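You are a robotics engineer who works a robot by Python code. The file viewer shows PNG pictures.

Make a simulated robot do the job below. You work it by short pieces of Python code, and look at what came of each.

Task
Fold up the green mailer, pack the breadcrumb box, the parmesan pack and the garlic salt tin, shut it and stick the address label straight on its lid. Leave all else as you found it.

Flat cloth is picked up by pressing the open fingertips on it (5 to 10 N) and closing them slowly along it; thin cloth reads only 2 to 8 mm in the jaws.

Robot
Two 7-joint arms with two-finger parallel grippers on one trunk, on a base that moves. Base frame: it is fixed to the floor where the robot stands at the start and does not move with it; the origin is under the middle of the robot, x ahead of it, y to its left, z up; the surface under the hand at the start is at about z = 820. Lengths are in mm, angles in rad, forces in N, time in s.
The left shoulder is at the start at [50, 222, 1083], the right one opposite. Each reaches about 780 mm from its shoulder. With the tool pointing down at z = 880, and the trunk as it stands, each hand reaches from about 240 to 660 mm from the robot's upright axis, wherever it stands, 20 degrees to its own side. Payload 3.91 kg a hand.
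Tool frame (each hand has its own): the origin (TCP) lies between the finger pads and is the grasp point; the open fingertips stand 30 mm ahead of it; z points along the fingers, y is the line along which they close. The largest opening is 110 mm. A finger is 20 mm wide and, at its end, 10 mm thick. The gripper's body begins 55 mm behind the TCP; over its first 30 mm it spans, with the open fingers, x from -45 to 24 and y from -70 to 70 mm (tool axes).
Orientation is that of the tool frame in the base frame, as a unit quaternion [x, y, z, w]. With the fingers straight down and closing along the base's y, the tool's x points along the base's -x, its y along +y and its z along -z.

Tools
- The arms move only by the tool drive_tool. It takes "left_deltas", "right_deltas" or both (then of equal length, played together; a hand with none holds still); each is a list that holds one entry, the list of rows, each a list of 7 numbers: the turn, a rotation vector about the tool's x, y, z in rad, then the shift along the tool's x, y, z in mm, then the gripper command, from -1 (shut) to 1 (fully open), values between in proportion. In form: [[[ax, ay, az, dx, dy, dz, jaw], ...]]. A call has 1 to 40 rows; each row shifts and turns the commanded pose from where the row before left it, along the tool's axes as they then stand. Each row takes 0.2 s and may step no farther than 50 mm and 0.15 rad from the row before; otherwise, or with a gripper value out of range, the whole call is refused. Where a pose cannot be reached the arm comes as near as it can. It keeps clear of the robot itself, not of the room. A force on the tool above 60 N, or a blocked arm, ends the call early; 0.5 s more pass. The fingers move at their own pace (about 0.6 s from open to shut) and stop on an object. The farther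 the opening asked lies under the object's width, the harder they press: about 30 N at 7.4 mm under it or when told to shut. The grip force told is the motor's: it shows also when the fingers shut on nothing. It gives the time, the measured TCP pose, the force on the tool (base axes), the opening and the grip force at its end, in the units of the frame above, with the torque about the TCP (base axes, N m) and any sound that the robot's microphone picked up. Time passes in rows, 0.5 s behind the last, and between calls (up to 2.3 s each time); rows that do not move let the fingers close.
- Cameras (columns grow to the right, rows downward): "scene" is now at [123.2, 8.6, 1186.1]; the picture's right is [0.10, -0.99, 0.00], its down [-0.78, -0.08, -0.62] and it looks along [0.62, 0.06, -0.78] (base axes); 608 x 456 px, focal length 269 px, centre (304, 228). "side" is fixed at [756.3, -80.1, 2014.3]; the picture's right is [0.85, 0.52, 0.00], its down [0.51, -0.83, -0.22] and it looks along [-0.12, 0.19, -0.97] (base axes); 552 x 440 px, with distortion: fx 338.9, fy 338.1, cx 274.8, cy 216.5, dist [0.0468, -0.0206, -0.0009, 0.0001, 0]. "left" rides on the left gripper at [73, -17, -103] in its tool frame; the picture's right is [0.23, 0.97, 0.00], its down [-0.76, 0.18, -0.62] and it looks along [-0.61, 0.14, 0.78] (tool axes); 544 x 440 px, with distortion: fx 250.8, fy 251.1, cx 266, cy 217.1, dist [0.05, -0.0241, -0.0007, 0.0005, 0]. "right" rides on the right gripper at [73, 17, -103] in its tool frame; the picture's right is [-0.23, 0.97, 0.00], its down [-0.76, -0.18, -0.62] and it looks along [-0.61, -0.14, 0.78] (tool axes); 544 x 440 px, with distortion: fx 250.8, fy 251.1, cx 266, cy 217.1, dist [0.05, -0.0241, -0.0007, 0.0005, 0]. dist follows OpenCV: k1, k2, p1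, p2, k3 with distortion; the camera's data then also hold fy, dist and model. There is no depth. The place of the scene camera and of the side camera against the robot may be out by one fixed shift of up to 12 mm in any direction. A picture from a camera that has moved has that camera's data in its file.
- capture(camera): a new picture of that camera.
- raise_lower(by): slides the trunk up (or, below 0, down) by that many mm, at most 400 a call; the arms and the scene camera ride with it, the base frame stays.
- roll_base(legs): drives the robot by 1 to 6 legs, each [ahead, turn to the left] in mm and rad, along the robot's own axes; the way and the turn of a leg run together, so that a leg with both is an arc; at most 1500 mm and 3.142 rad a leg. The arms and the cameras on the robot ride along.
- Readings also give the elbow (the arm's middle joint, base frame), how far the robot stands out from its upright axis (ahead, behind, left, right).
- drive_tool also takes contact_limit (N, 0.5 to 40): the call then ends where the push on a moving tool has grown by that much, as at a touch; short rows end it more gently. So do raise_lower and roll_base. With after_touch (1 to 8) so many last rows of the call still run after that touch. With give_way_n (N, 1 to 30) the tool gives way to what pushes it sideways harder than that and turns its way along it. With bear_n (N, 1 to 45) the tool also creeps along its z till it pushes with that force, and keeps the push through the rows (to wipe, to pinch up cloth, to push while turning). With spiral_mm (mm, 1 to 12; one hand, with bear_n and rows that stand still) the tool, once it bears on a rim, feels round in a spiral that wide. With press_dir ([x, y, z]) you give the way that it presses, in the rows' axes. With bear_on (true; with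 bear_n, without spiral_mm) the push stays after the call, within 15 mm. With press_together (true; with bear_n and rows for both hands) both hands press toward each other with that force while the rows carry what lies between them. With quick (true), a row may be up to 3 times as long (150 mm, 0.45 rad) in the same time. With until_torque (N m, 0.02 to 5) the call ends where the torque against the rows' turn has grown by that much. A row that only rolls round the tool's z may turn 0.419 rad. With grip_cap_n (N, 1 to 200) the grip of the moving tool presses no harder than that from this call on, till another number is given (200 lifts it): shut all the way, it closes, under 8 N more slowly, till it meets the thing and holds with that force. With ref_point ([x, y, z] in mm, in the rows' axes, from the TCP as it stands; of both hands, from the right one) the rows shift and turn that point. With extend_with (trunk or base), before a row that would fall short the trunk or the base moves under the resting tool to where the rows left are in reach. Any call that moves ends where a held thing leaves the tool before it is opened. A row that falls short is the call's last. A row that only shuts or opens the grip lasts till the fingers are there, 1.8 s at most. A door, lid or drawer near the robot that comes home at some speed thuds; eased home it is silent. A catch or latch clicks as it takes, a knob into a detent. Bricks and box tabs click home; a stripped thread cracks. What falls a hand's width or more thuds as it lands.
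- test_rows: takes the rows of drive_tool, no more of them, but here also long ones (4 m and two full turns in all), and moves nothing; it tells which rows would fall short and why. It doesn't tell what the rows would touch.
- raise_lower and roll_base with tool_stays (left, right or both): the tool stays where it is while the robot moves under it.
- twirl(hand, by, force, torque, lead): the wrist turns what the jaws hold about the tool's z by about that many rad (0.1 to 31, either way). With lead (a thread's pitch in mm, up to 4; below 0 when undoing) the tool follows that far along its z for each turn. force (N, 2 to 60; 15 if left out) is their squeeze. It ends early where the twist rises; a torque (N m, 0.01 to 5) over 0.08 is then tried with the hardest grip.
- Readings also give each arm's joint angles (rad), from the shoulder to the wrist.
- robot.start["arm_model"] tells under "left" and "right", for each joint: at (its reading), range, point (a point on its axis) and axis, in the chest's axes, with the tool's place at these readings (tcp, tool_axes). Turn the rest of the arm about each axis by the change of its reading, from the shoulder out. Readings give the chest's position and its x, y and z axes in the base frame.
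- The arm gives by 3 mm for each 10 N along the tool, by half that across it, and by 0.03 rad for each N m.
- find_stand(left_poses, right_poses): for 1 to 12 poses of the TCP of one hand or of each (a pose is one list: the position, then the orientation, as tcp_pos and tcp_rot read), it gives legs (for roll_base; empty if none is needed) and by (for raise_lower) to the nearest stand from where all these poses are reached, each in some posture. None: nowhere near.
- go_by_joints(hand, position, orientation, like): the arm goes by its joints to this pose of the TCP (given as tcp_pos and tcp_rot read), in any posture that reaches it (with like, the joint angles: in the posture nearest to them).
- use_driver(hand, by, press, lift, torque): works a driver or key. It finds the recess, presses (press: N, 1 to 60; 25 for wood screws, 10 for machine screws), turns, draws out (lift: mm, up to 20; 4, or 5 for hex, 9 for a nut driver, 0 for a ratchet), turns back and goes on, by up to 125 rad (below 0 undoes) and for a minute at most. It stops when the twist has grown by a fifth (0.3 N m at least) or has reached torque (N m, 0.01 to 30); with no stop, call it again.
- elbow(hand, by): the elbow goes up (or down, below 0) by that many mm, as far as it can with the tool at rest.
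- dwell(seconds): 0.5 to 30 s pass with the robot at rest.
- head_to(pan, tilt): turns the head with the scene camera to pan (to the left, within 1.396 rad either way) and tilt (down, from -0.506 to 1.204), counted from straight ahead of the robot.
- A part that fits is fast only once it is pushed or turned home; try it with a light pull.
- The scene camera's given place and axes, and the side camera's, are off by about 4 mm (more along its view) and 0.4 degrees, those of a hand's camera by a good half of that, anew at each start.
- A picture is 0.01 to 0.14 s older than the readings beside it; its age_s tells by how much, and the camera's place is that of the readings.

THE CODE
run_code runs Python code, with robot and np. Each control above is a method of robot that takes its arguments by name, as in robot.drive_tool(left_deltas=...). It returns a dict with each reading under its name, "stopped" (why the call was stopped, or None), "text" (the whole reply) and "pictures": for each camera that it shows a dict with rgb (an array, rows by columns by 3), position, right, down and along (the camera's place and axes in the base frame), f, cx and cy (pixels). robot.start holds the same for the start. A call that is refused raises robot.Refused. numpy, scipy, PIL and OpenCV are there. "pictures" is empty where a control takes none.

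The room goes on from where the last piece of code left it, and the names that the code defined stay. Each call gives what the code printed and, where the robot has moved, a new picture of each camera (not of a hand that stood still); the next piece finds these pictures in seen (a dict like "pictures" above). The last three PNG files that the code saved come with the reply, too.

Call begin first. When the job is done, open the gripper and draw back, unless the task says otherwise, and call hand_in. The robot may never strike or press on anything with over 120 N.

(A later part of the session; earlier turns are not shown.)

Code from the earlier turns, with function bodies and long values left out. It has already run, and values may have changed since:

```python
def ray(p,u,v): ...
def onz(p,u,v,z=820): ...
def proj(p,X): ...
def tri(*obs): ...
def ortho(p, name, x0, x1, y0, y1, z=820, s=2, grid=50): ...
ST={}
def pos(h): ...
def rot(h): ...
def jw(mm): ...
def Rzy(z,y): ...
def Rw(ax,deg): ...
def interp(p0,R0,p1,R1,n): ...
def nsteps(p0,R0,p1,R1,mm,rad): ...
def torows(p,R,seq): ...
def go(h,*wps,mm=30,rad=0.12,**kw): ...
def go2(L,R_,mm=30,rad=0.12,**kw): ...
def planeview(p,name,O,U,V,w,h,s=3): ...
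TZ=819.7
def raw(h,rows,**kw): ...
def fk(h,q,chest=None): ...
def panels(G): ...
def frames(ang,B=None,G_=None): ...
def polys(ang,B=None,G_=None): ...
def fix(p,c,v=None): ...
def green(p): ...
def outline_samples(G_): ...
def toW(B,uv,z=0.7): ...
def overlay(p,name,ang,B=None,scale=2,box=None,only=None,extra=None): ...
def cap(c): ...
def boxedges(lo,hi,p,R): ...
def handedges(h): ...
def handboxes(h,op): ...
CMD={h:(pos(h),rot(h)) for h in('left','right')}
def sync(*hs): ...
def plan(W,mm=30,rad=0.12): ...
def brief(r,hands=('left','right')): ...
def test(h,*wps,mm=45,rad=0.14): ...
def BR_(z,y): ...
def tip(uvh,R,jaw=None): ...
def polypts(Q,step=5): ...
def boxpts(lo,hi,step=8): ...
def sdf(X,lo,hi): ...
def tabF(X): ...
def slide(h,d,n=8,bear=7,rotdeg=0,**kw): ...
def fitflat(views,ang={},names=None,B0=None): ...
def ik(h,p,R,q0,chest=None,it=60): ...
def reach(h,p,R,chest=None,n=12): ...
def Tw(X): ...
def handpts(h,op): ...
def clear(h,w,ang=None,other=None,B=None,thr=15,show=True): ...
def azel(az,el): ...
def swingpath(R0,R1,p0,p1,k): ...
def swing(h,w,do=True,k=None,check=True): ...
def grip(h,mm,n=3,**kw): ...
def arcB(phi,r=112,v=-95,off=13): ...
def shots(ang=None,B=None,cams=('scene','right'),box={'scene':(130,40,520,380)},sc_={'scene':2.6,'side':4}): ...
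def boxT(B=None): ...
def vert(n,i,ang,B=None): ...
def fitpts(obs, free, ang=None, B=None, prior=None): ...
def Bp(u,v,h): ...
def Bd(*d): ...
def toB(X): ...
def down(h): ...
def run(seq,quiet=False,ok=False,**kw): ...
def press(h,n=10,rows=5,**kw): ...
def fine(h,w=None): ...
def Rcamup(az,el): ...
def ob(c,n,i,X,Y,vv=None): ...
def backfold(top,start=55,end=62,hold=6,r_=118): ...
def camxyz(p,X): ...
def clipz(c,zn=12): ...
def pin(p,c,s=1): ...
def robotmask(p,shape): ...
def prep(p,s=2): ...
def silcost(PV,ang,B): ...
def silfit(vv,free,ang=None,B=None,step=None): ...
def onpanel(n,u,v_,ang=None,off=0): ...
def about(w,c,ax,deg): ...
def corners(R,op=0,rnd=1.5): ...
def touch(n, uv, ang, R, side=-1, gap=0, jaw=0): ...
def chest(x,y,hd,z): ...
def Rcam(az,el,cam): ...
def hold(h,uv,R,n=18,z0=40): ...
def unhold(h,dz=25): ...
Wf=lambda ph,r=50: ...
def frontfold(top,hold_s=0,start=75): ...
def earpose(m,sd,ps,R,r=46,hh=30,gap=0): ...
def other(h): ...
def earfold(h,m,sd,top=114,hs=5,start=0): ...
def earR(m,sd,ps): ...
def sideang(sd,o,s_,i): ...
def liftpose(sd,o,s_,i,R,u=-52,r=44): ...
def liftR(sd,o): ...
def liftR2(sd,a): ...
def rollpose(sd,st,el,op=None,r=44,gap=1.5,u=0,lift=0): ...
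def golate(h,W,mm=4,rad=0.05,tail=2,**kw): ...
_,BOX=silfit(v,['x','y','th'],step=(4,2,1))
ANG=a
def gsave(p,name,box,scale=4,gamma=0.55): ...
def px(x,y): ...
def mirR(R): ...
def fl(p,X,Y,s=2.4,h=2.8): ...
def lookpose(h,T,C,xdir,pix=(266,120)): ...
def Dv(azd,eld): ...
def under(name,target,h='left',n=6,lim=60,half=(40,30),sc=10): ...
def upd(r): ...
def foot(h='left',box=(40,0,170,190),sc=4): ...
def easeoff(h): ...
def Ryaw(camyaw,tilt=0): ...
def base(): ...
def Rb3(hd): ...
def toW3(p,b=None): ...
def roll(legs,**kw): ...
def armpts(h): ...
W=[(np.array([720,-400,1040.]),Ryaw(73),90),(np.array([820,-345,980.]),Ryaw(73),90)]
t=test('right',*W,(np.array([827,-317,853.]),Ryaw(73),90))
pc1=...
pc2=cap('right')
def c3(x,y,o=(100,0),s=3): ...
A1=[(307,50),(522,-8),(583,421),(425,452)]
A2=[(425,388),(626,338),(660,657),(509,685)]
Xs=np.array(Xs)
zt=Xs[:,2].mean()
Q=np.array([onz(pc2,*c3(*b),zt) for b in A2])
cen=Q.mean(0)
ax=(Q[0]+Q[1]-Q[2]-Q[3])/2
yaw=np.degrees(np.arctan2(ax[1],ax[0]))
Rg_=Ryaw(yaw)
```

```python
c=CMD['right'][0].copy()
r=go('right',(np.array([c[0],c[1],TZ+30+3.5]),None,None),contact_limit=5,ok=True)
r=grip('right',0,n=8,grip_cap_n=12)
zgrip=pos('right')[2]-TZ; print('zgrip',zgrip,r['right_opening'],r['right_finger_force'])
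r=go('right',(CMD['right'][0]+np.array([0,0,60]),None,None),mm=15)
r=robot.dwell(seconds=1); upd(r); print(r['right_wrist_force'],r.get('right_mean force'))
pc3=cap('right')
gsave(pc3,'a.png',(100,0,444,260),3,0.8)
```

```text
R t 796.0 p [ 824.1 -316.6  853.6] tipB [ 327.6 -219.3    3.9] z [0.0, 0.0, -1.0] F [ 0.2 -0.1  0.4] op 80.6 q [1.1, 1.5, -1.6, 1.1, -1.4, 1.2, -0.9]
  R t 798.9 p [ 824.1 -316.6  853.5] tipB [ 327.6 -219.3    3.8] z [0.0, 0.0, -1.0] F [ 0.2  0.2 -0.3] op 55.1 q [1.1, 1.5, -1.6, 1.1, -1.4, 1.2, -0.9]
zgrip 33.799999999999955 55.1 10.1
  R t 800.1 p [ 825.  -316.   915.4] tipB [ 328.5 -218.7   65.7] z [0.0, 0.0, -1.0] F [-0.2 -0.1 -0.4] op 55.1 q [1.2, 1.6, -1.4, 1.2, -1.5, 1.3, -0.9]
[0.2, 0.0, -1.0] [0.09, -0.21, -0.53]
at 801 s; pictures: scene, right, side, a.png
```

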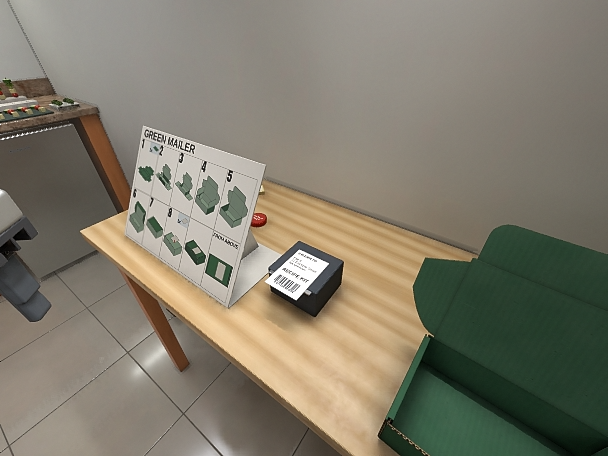

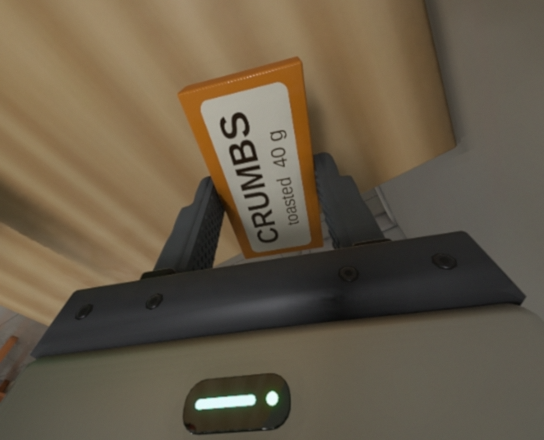

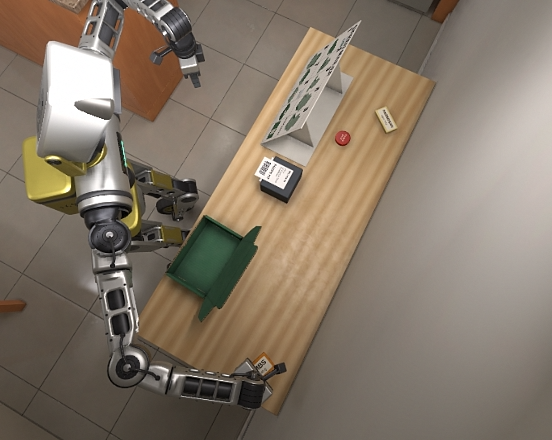

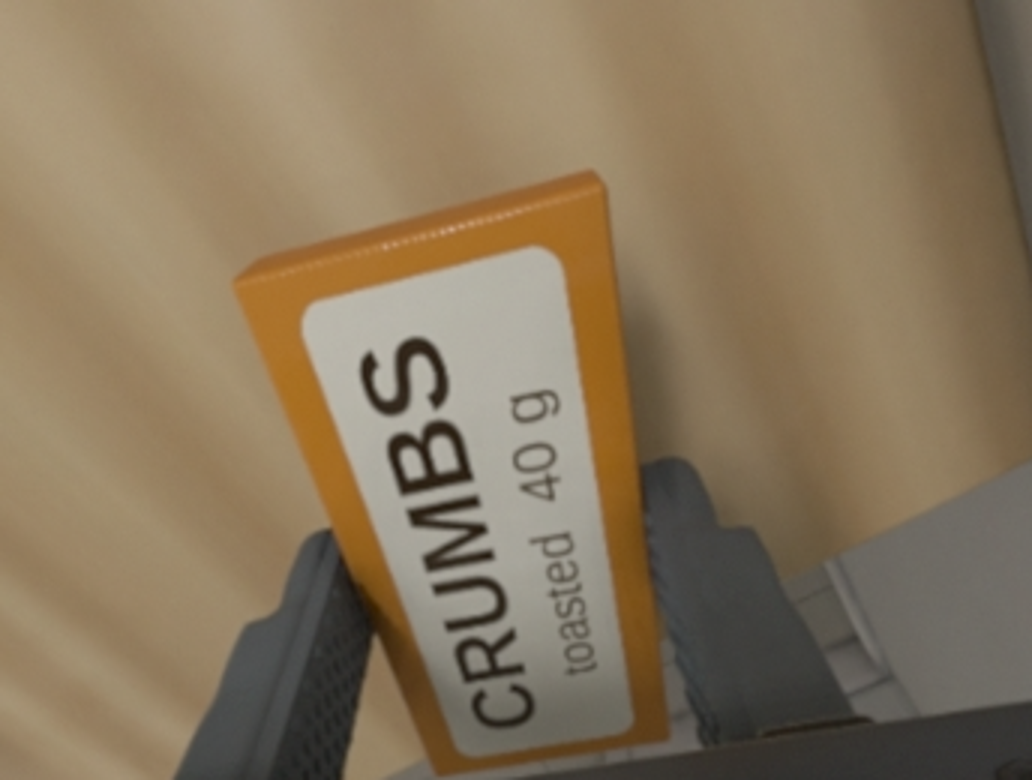

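```python
W=[(np.array([780,-390,990.]),None,None),(np.array([570,-430,1020.]),None,None)]
go('right',*W)
roll([[0,-base()[2]]],tool_stays='right')
go('right',(np.array([500,-400,1020.]),None,None),quiet=True)
roll([[-100,0]],tool_stays='right')
upd(robot.head_to(pan=-0.05,tilt=0.75))
Rvb=Ryaw(180+BOX['th'])
W=[(np.array([480,-380,1020.]),Ryaw(125),None),(np.array([460,-340,1010.]),Rvb,None),(Bp(-10,-60,150),Rvb,None)]
for w in W: clear('right',(w[0],w[1],55),ANG,thr=40,other=other('right'))
t=test('right',*W)
if 'every row' in t['text']: go('right',*W)
shots(ANG,BOX,('right',))
```

```text
R t 804.4 p [ 571.1 -430.4 1020.2] tipB [  73.8 -331.3  170.5] z [0.0, 0.0, -1.0] F [-0.1  0.6 -0.3] op 55.1 q [1.8, 2.6, -1.4, 2.0, -1.6, 1.9, -1.0]
base [146.8, -59.4, -0.014] stopped None L [ 480.  193. 1081.] R [ 564. -439. 1020.] out [485.0, 293.0, 556.0, 559.0]
base [43.7, -62.3, -0.014] stopped None L [ 379.  196. 1081.] R [ 499. -400. 1021.] out [521.0, 293.0, 555.0, 536.0]
   clr r [ -17.  -280.3  170.3] 
   clr r [ -36.7 -240.1  160.3] 
   clr r [-10. -60. 120.] 
test right 19 : every row is in reach
  R t 821.5 p [ 485.5 -161.8  967.8] tipB [ -9.9 -62.2 118.1] z [0.0, -0.0, -1.0] F [-0.2  0.3 -0.2] op 55.1 q [1.6, 0.5, -1.6, 1.7, -1.6, 1.5, -2.0]
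   off target right [ 0.1 -2.1 -1.9] deg 0.1
at 821 s; pictures: scene, right, left, side, a.png
```

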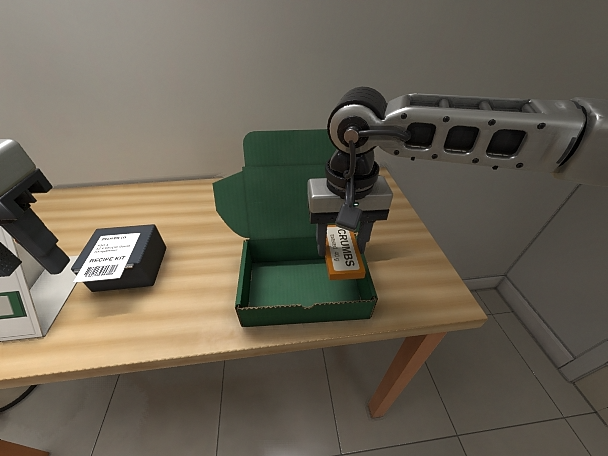

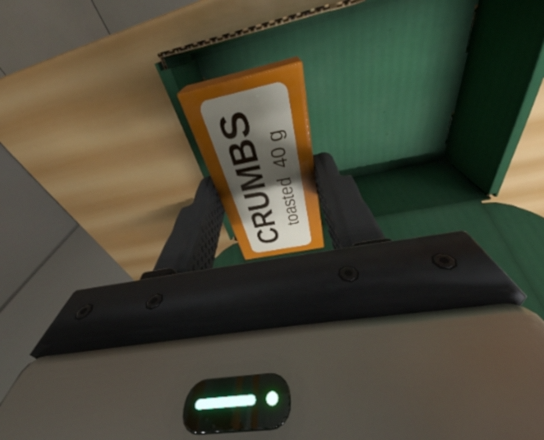

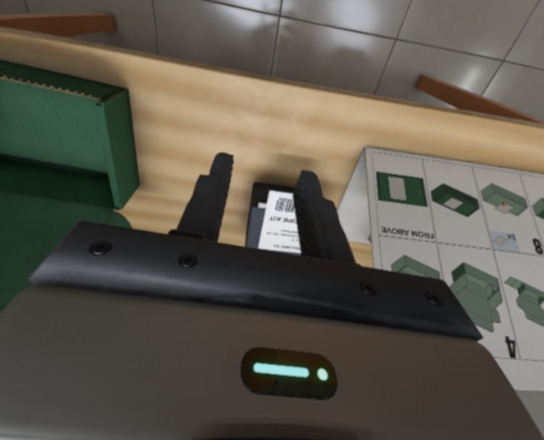

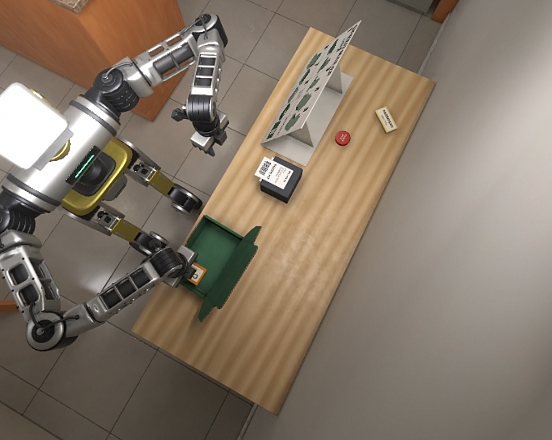

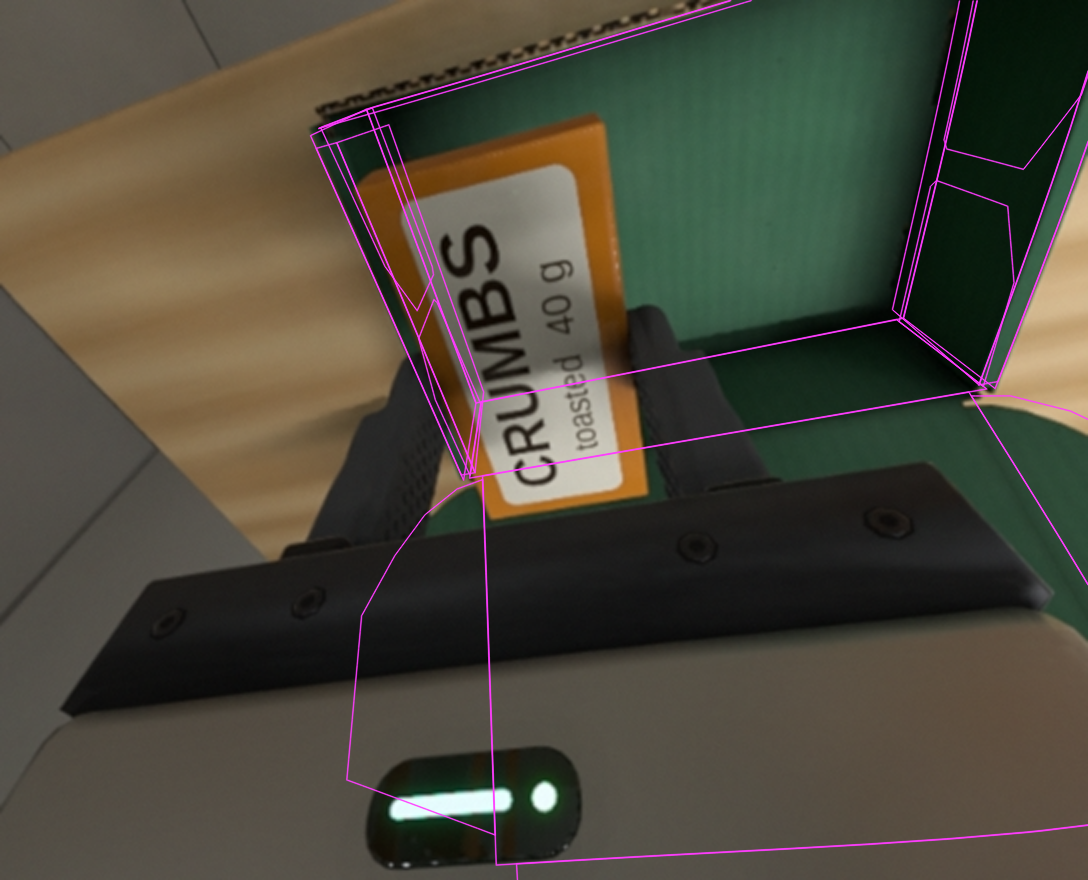

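```python
go('right',(Bp(7,-56,125),Rvb,None),quiet=True); fine('right')
c=CMD['right'][0].copy()
r=go('right',(np.array([c[0],c[1],TZ+48]),None,None),contact_limit=4,ok=True)
print(toB(pos('right')))
r=go('right',(np.array([c[0],c[1],TZ+33]),None,None),mm=2,contact_limit=2.5,ok=True)
print(toB(pos('right')),r['stopped'])
```

```text
off target right [-0.4 -1.1 -2.4] deg 0.1
   off target right [-0.8 -1.2 -2.3] deg 0.1
  R t 823.2 p [ 501.9 -154.7  944.3] tipB [  6.5 -55.1  94.6] z [0.0, 0.0, -1.0] F [ 0.7 -0.8 -0.3] op 55.1 q [1.6, 0.5, -1.6, 1.6, -1.6, 1.5, -2.0]
  R t 826.7 p [ 504.1 -155.   871.6] tipB [  8.7 -55.5  21.9] z [0.0, 0.0, -1.0] F [ 0.4 -0.8 -0.6] op 55.1 q [1.4, 0.5, -1.7, 1.6, -1.7, 1.4, -2.0]
   off target right [1.7 0.5 3.9] deg 0.1
[  8.7 -55.5  51.9]
STOPPED: stopped in row 8 (right hand): the force on the tool changed by as much as was asked; the commanded pose now lies on the row's line, as far along as the tool got
  R t 828.9 p [ 503.3 -155.4  855.8] tipB [  8.  -55.9   6.1] z [0.0, 0.0, -1.0] F [0.9 0.3 0.2] op 55.1 q [1.4, 0.4, -1.7, 1.6, -1.7, 1.3, -2.0]
   off target right [0.9 0.1 3.1] deg 0.1
[  7.9 -55.9  36.1] stopped in row 8 (right hand): the force on the tool changed by as much as was asked; the commanded pose now lies on the row's line, as far along as the tool got
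at 829 s; pictures: scene, right, side
```

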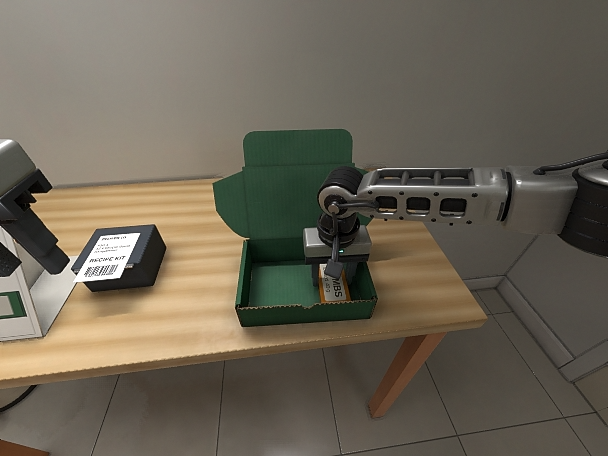

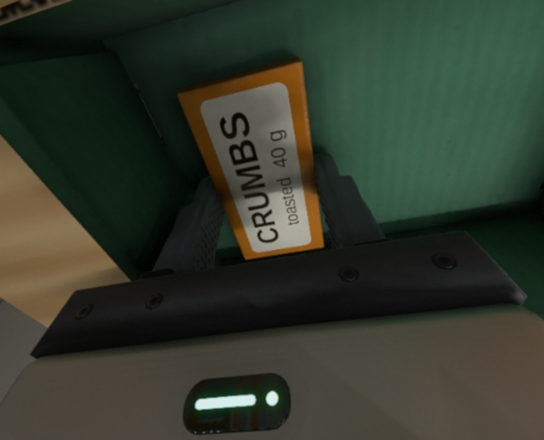

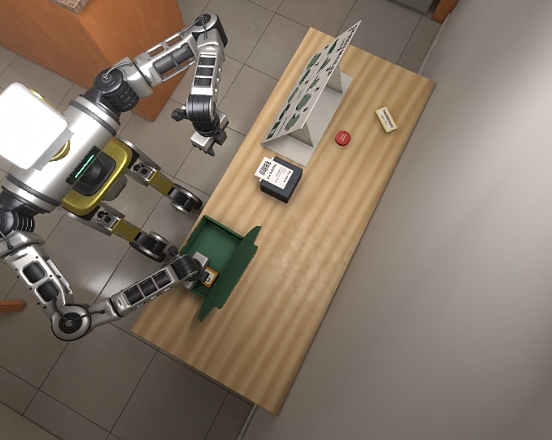

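```python
grip('right',63,n=4,grip_cap_n=200)
go('right',(CMD['right'][0]+np.array([0,0,110]),None,None),mm=20,quiet=True)
pp1=cap('right'); gsave(pp1,'a.png',(100,0,544,260),2.4,0.7)
go('right',(np.array([400,-230,1040.]),Ryaw(150),80),quiet=True)
print(ST['trunk travel left (down, up)'])
upd(robot.raise_lower(by=float(ST['trunk travel left (down, up)'][1])-2)); sync()
print(ST['chest position'],ST['trunk travel left (down, up)'])
b=base()
go2([(toW3([340,150,1170]),Ryaw(180),40)],[(toW3([350,-170,1180]),Ryaw(120),80)])
print([p.round(0) for p in armpts('right')],[p.round(0) for p in armpts('left')],ST['stands out'],ST['chest position'])
```

```text
R t 829.8 p [ 503.3 -155.4  855.7] tipB [  8.  -55.9   6. ] z [0.0, 0.0, -1.0] F [ 0.  -0.4  0.5] op 62.9 q [1.4, 0.4, -1.7, 1.6, -1.7, 1.3, -2.0]
[-406.0, 76.0]
[45.3, -60.8, 1234.9] [-480.0, 2.0]
  L t 835.8 p [ 386.    82.  1169.1] tipB [-107.7  182.4  319.4] z [0.0, 0.0, -1.0] F [0.  0.5 0.3] op 40.1 q [1.8, 0.8, -1.3, 2.1, -1.2, 1.8, -1.7]
  R t 835.8 p [ 391.5 -235.9 1180.2] tipB [-104.3 -135.4  330.5] z [0.0, 0.0, -1.0] F [-0.1 -0.2 -0.4] op 79.9 q [1.9, 0.9, -1.5, 2.1, -1.2, 1.8, -0.8]
[array([  92., -284., 1235.]), array([ 287., -498., 1303.]), array([ 391., -237., 1370.])] [array([  98.,  161., 1235.]), array([ 321.,  354., 1286.]), array([ 386.,   82., 1359.])] [408.0, 293.0, 482.0, 496.0] [45.1, -60.7, 1234.9]
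at 836 s; pictures: scene, right, left, side, a.png
```

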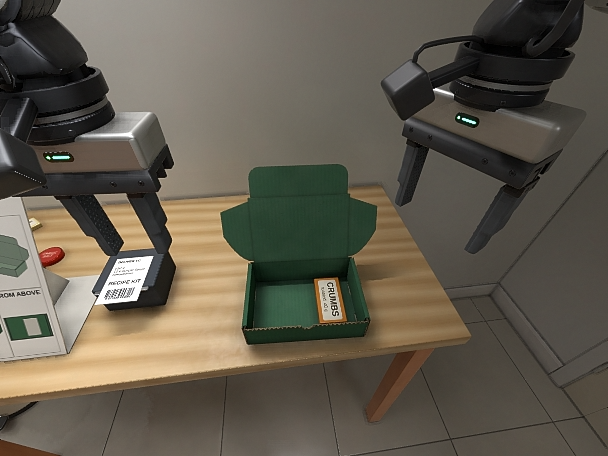

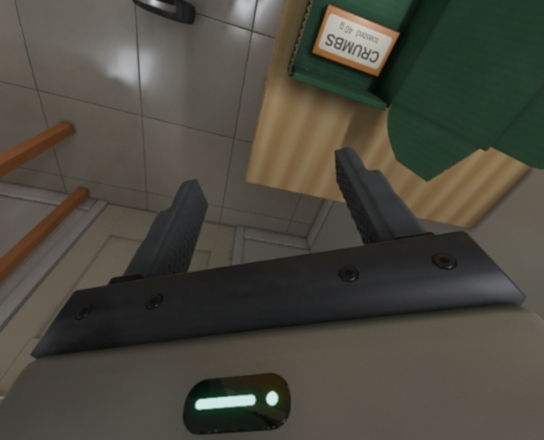

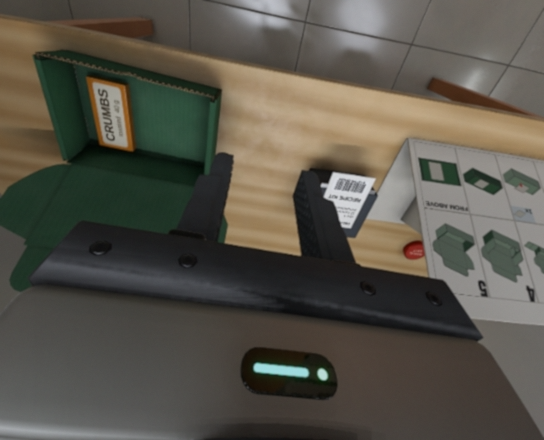

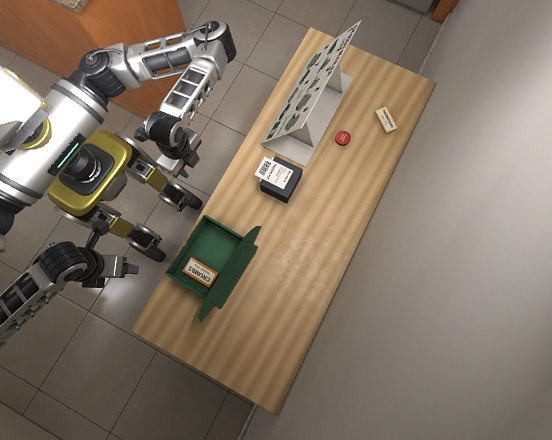

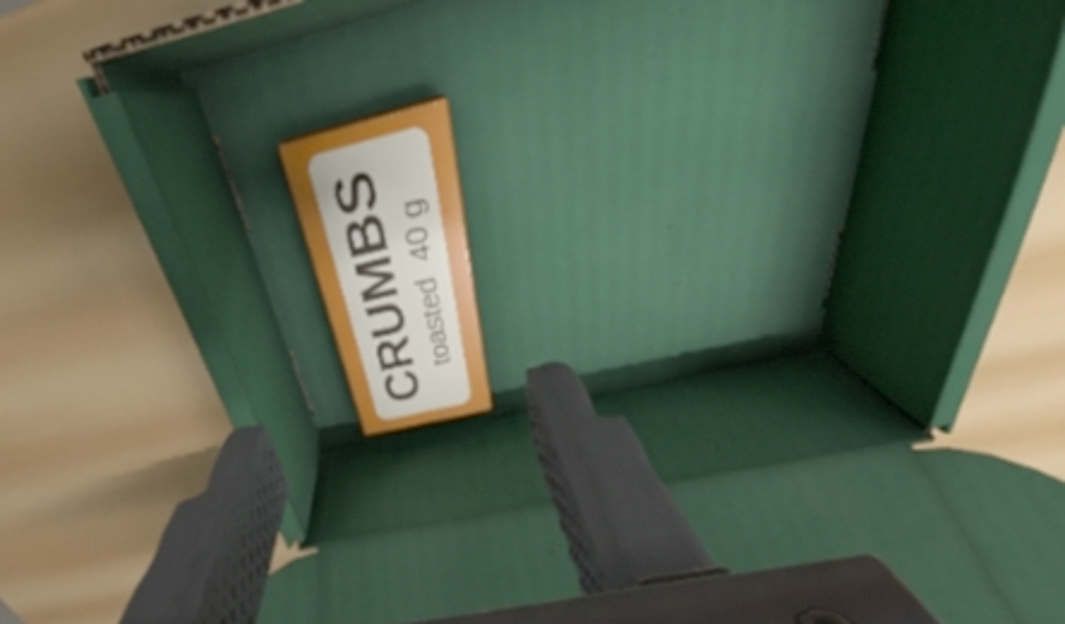

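```python
b=base(); tgt=np.array([105,545.])
hd=np.arctan2(tgt[1]-b[1],tgt[0]-b[0])
roll([[0,float(hd-b[2])]])
upd(robot.head_to(pan=0,tilt=0.7))
gsave(cap('scene'),'a.png',(0,0,608,456),1.6,0.7)
```

```text
base [48.6, -60.9, 1.443] stopped None L [ -58.  294. 1170.] R [ 261.  262. 1179.] out [408.0, 293.0, 482.0, 496.0]
at 841 s; pictures: scene, right, left, side, a.png
```

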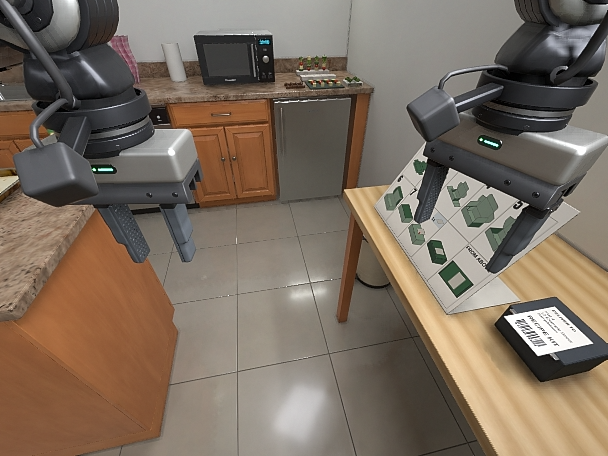

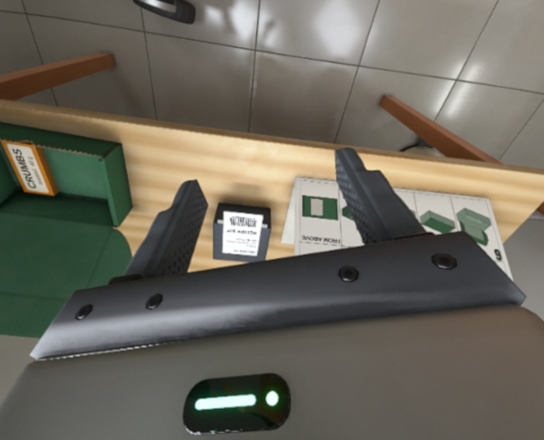

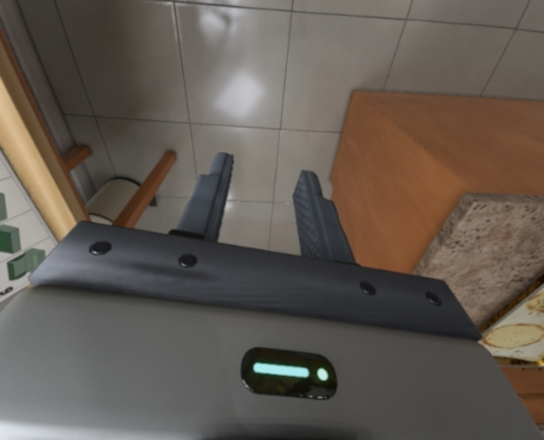

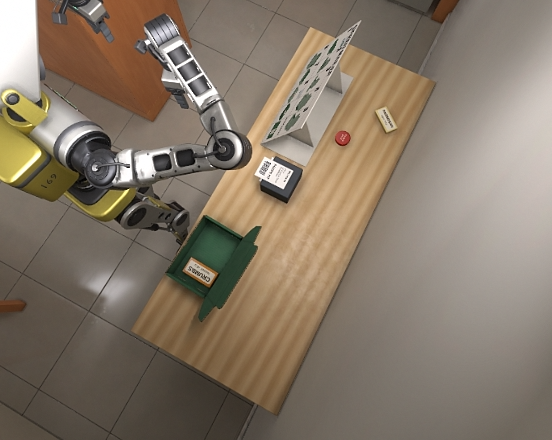

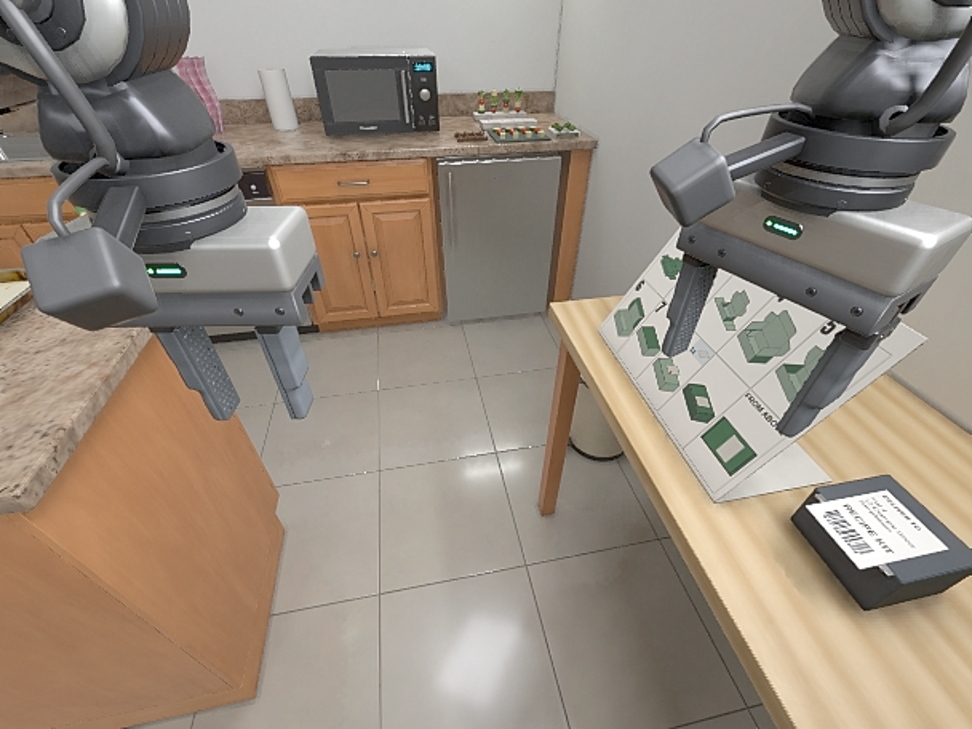

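```python
def edgegap(b=None):
    b=base() if b is None else b
    return (385-0.054*(b[1]+100))-b[0]
roll([[350,0.03]]); print(edgegap())
b=base()
tgt=np.array([112,540.]); d=tgt-b[:2]; al=np.arctan2(d[1],d[0])-b[2]
print(al)
roll([[float(np.linalg.norm(d)),float(np.clip(2*al,-0.15,0.15))]]); print(edgegap())
upd(robot.head_to(pan=-1.1,tilt=0.75))
print([p.round(0) for p in armpts('right')])
```

```text
base [86.8, 296.8, 1.474] stopped None L [ -28.  645. 1168.] R [ 290.  624. 1181.] out [407.0, 293.0, 482.0, 496.0]
276.7728
-0.006453622447833984
base [110.6, 534.0, 1.462] stopped None L [   1.  886. 1168.] R [ 318.  862. 1180.] out [409.0, 293.0, 482.0, 496.0]
240.16400000000002
[array([ 337.,  561., 1235.]), array([ 570.,  736., 1307.]), array([ 318.,  862., 1371.])]
at 847 s; pictures: scene, right, left, side
```

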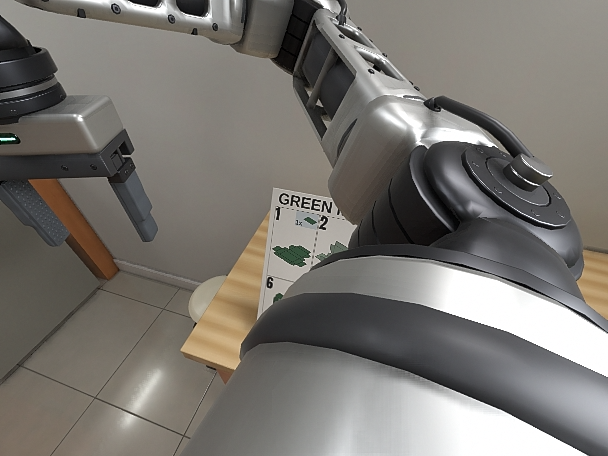

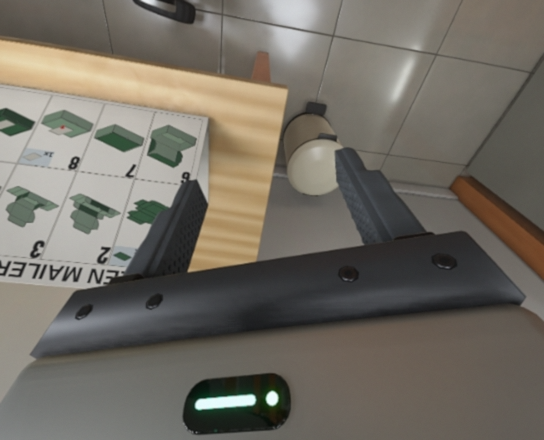

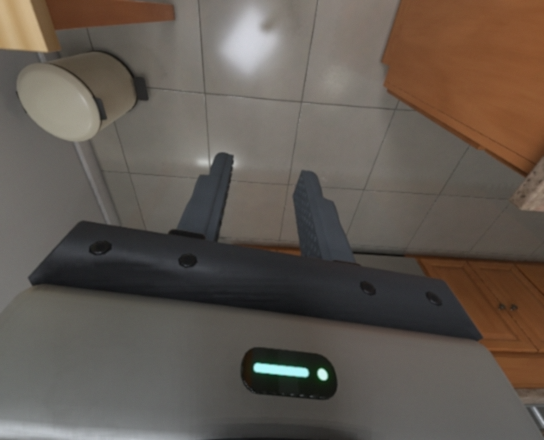

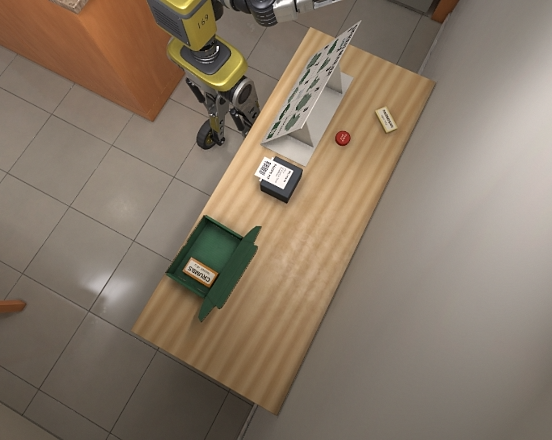

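```python
CE=np.linspace([579,367,1081],[553,795,1081],60)   # card's top edge
CF=np.concatenate([np.linspace(a,b,12) for a,b in zip(np.linspace([423,365,822],[398,790,822],30),np.linspace([579,367,1081],[553,795,1081],30))])
def segd(P,a,b):
    t=np.clip((P-a)@(b-a)/((b-a)@(b-a)),0,1); return np.linalg.norm(P-(a+t[:,None]*(b-a)),axis=1).min()
def armclr(h,P=None):
    P=np.vstack([CE,CF]) if P is None else P
    s,e,w=armpts(h)
    return dict(up=round(segd(P,s,e)-55),el=round(np.linalg.norm(P-e,axis=1).min()-65),fore=round(segd(P,e,w)-50),hand=round(segd(P,w,pos(h)-55*rot(h)[:,2])-60))
upd(robot.head_to(pan=-0.3,tilt=0.7))
Rp_=Ryaw(142)
W=[(np.array([520,830,1185.]),Ryaw(170),80),(np.array([700,760,1170.]),Rp_,80),(np.array([760,715,1130.]),Rp_,80)]
t=test('right',*W,(np.array([786,692,853.]),Rp_,80))
t=test('right',*W)
if 'every row' in t['text']:
    for w in W:
        go('right',w); print(armclr('right'),ST['right_elbow'])
```

```text
test right 19 : every row is in reach
test right 12 : every row is in reach
  R t 850.5 p [ 520.9  829.3 1184.6] tipB [ 32.5 928.6 334.9] z [0.0, -0.0, -1.0] F [-1.  -0.2  0.2] op 79.9 q [1.9, 1.4, -1.4, 2.0, -1.3, 2.0, -0.9]
{'up': 117, 'el': 125, 'fore': 140, 'hand': 105} [632.9, 588.6, 1258.5]
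  R t 853.0 p [ 700.4  758.2 1169.8] tipB [211.4 856.3 320.1] z [0.0, -0.0, -1.0] F [-0.2 -0.7 -0.9] op 79.9 q [1.7, 1.7, -1.3, 1.6, -1.6, 2.0, -1.1]
{'up': 106, 'el': 108, 'fore': 123, 'hand': 144} [632.1, 503.9, 1242.4]
  R t 854.1 p [ 761.2  714.8 1130.9] tipB [271.9 812.5 281.2] z [0.0, 0.0, -1.0] F [-0.2 -0.3 -0.7] op 79.9 q [1.6, 1.8, -1.4, 1.5, -1.6, 1.9, -1.4]
{'up': 105, 'el': 102, 'fore': 117, 'hand': 168} [620.8, 476.1, 1241.0]
at 854 s; pictures: scene, right, side
```

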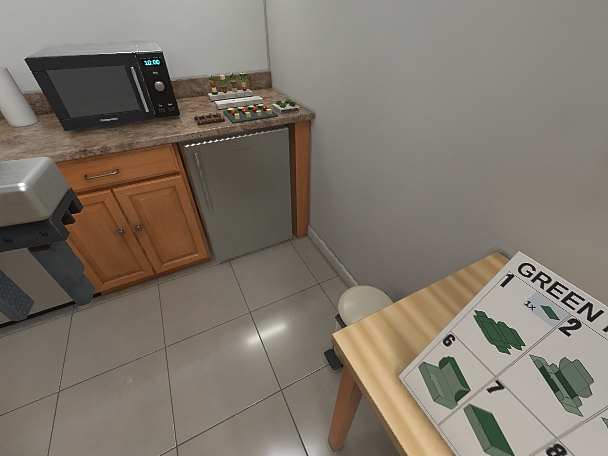

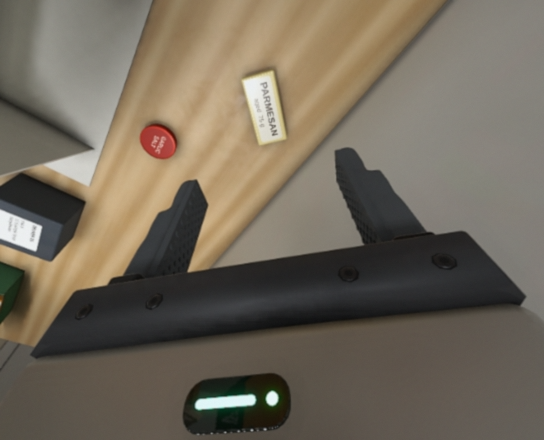

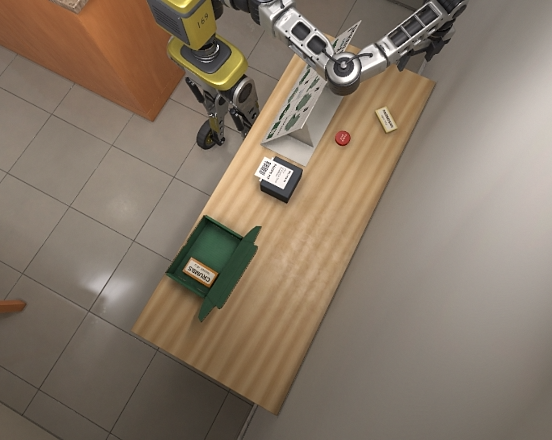

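```python
def safego(h,p,R=None,jaw=None,step=35,want=60,**kw):
    p=np.array(p,float); p0=CMD[h][0].copy(); n=max(1,int(np.ceil(np.linalg.norm(p-p0)/step)))
    for i in range(1,n+1):
        c=armclr(h)
        if min(c['up'],c['el'],c['fore'])<want:
            keep=CMD[h]
            e0=ST[h+'_elbow'][2]; upd(robot.elbow(hand=h,by=50)); c=armclr(h)
            print('  elbow up',round(ST[h+'_elbow'][2]-e0),c,(pos(h)-keep[0]).round(1))
            sync(h)
        if min(c.values())<22: raise RuntimeError('too near the card %s'%c)
        r=go(h,(p0+(p-p0)*i/n,R,jaw),quiet=True,**kw)
        if r['stopped']: break
    print('  at',pos(h).round(1),armclr(h),ST[h+'_elbow'])
    return r
pq0=cap('right')
safego('right',[745,725,990])
pq1=cap('right')
safego('right',[790,690,930])
pq2=cap('right')
gsave(pq1,'a.png',(100,0,444,260),3,0.8); gsave(pq2,'b.png',(100,0,444,260),3,0.8)
```

```text
at [746.5 723.3 990.6] {'up': 102, 'el': 99, 'fore': 113, 'hand': 129} [619.5, 468.4, 1238.4]
   off target right [ 2.  -2.5  2. ] deg 0.3
   off target right [ 3.1 -2.2  2.9] deg 0.2
   off target right [ 1.9 -2.5  2.4] deg 0.3
  at [791.9 687.5 932.4] {'up': 104, 'el': 104, 'fore': 114, 'hand': 172} [627.8, 481.1, 1240.8]
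at 859 s; pictures: scene, right, side, a.png, b.png
```

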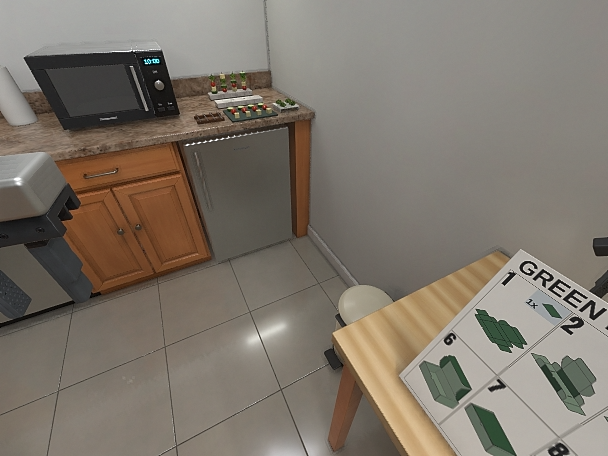

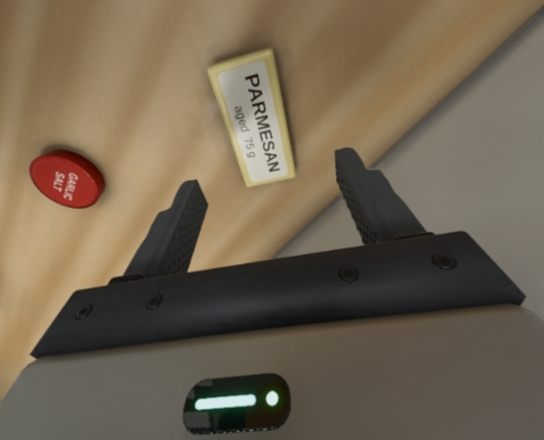

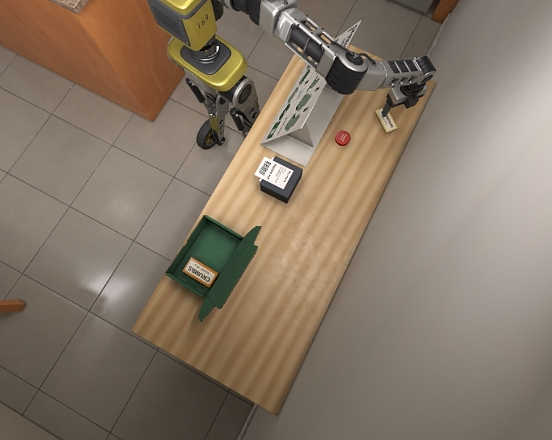

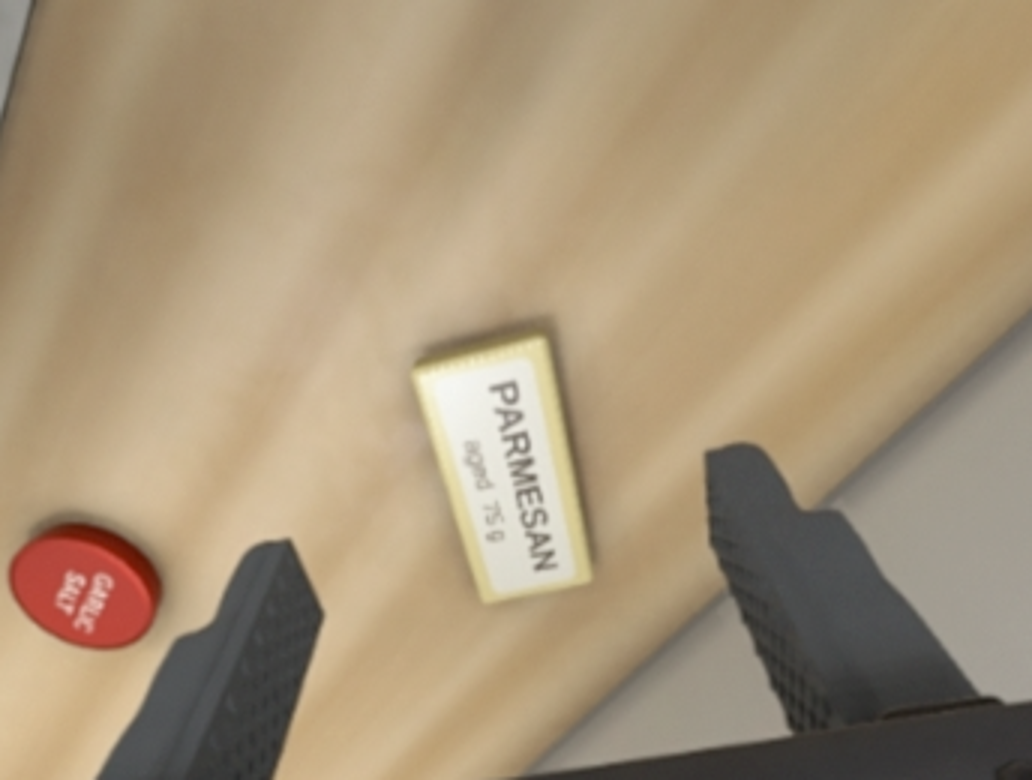

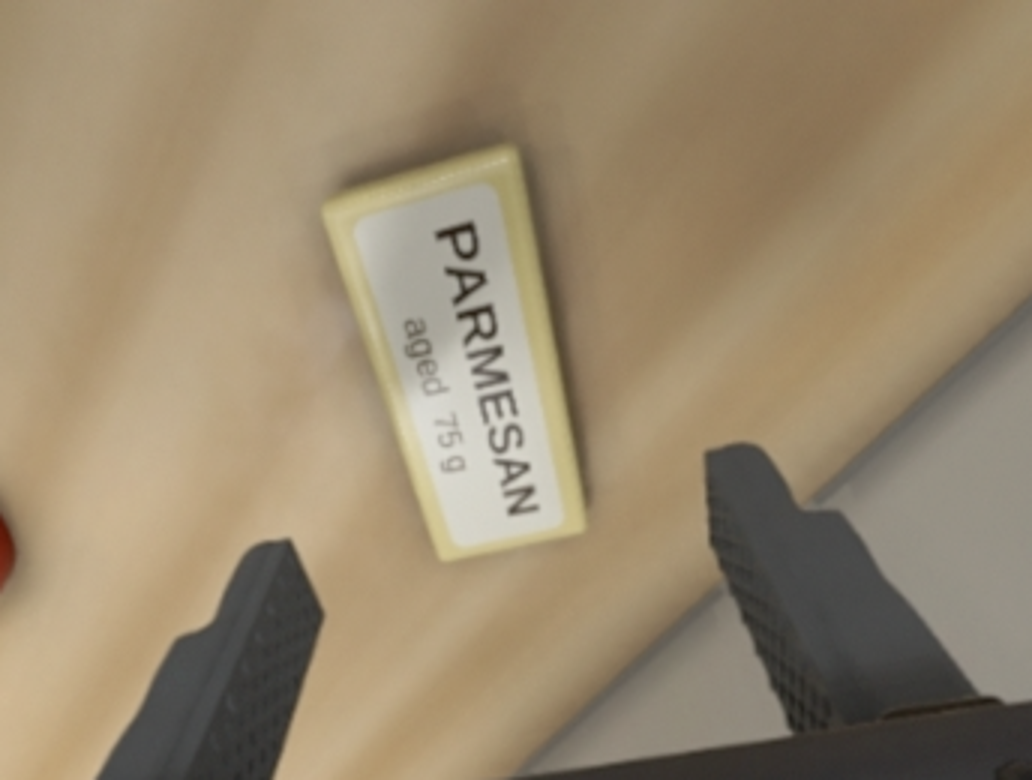

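```python
A1=[(413,372),(547,335),(592,581),(483,603)]; A2=[(322,210),(517,147),(586,531),(443,561)]
Xs=[]
for a,b in zip(A1,A2):
    X=tri((pq1,*c3(*a)),(pq2,*c3(*b))); print(np.round(X[0],1),X[1]); Xs.append(X[0])
zt=TZ+16
Q=np.array([onz(pq2,*c3(*b),zt) for b in A2]); cen=Q.mean(0)
ax=(Q[0]+Q[1]-Q[2]-Q[3])/2; yaw=np.degrees(np.arctan2(ax[1],ax[0]))
print('centre',cen.round(1),'len',np.linalg.norm(ax),'wid',np.linalg.norm((Q[1]+Q[2]-Q[0]-Q[3])/2),'yaw',yaw)
print('tin',tri((pq1,*c3(83,591)),(pq2,65,180),(pq0,157.5,142.5)))
safego('right',[cen[0],cen[1],TZ+30+45],Ryaw(yaw),72); fine('right')
gsave(cap('right'),'a.png',(100,0,444,260),3,0.8)
```

```text
[730.7 696.5 831.8] [0.2, 0.2]
[758.  734.2 831.7] [0.2, 0.2]
[833.5 676.1 836.8] [0.2, 0.2]
[807.8 638.5 833.2] [0.4, 0.4]
centre [782.4 686.9 835.7] len 95.63871042532975 wid 44.95161136309447 yaw 142.822644353064
tin (array([676.5, 532.1, 826.3]), [0.6, 1.6, 1.2])
   off target right [ 2.  -2.1  2.4] deg 0.0
  at [784.2 686.3 896.1] {'up': 100, 'el': 100, 'fore': 104, 'hand': 164} [629.5, 492.5, 1235.4]
   off target right [ 1.8 -0.7  1.9] deg 0.0
  R t 861.7 p [781.3 686.3 894.7] tipB [291.8 783.9  45. ] z [0.0, 0.0, -1.0] F [1.  0.1 0. ] op 72.0 q [1.3, 1.7, -1.9, 1.3, -1.4, 1.0, -1.5]
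at 862 s; pictures: scene, right, side, a.png
```

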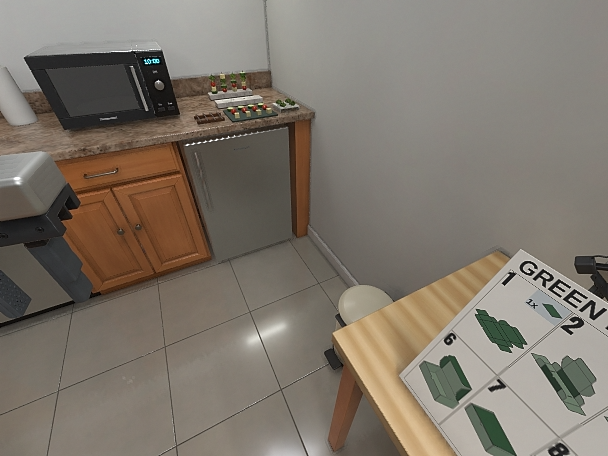

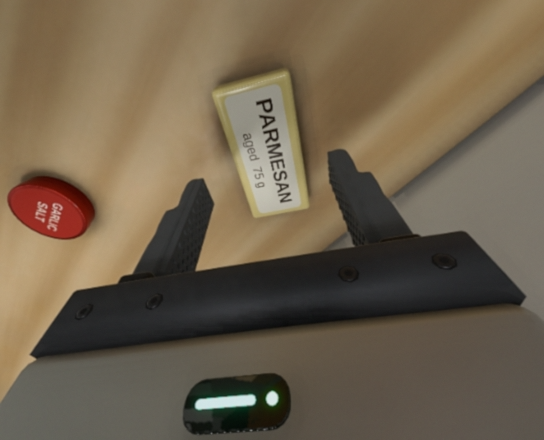

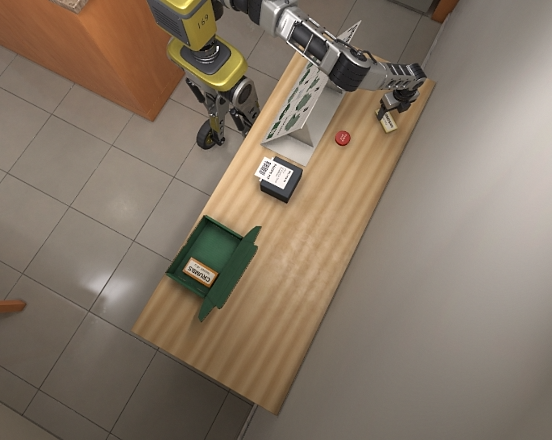

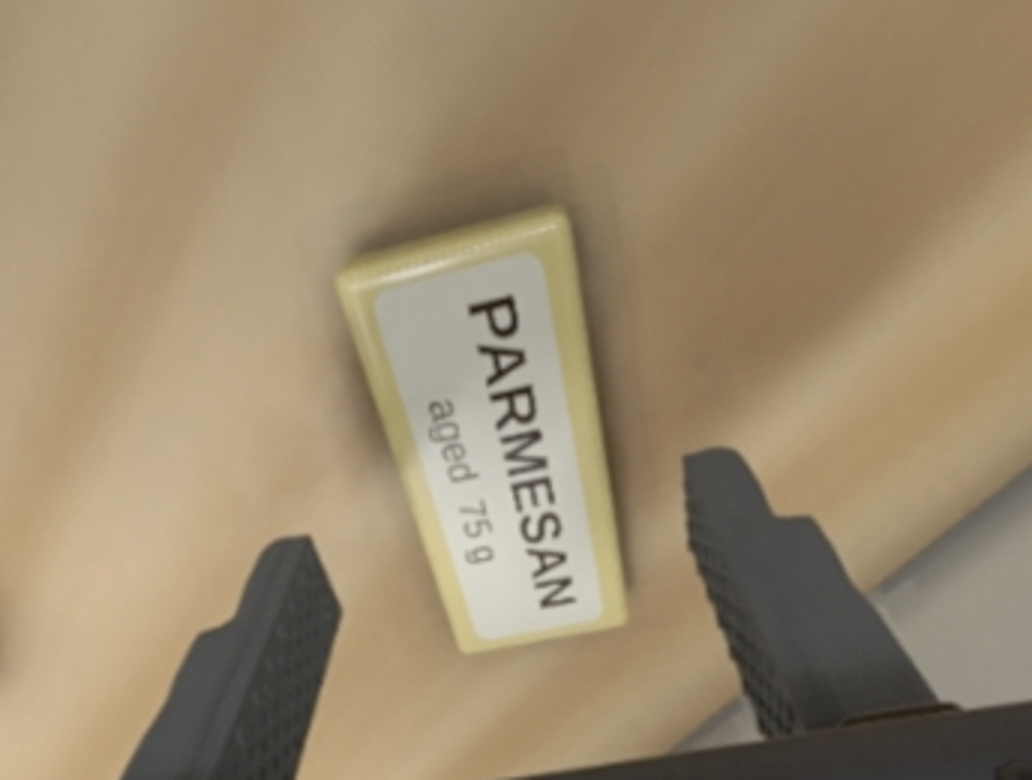

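```python
c=CMD['right'][0].copy()
r=safego('right',[c[0],c[1],TZ+30+3],step=22,contact_limit=5,ok=True)
r=grip('right',0,n=8,grip_cap_n=14)
zgrip=pos('right')[2]-TZ; print('zgrip',zgrip,r['right_opening'],r['right_finger_force'])
assert 38<r['right_opening']<52
safego('right',CMD['right'][0]+np.array([0,0,70]),step=35)
r=robot.dwell(seconds=1); upd(r); print(r.get('right_mean force'))
gsave(cap('right'),'a.png',(100,0,444,260),3,0.8)
safego('right',[755,715,1175],step=60)
```

```text
off target right [-2.4 -0.6 -0.8] deg 0.0
  at [780.3 685.5 852.9] {'up': 93, 'el': 94, 'fore': 93, 'hand': 164} [634.1, 521.0, 1226.9]
  R t 867.1 p [780.3 685.6 852.9] tipB [290.8 783.2   3.2] z [0.0, 0.0, -1.0] F [-0.4  1.  -0.3] op 47.6 q [1.3, 1.6, -2.1, 1.2, -1.2, 0.8, -1.6]
zgrip 33.19999999999993 47.6 14.6
  at [782.7 686.4 922.8] {'up': 101, 'el': 99, 'fore': 106, 'hand': 163} [621.6, 478.9, 1237.9]
[0.04, 0.29, -0.84]
   off target right [-2.8  1.  -0.4] deg 0.0
   off target right [-2.2  0.7 -1.7] deg 0.0
   off target right [-1.4 -0.1 -2.4] deg 0.0
  at [ 753.6  714.9 1172.6] {'up': 120, 'el': 121, 'fore': 136, 'hand': 184} [622.0, 481.6, 1260.3]
at 874 s; pictures: scene, right, side, a.png
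```

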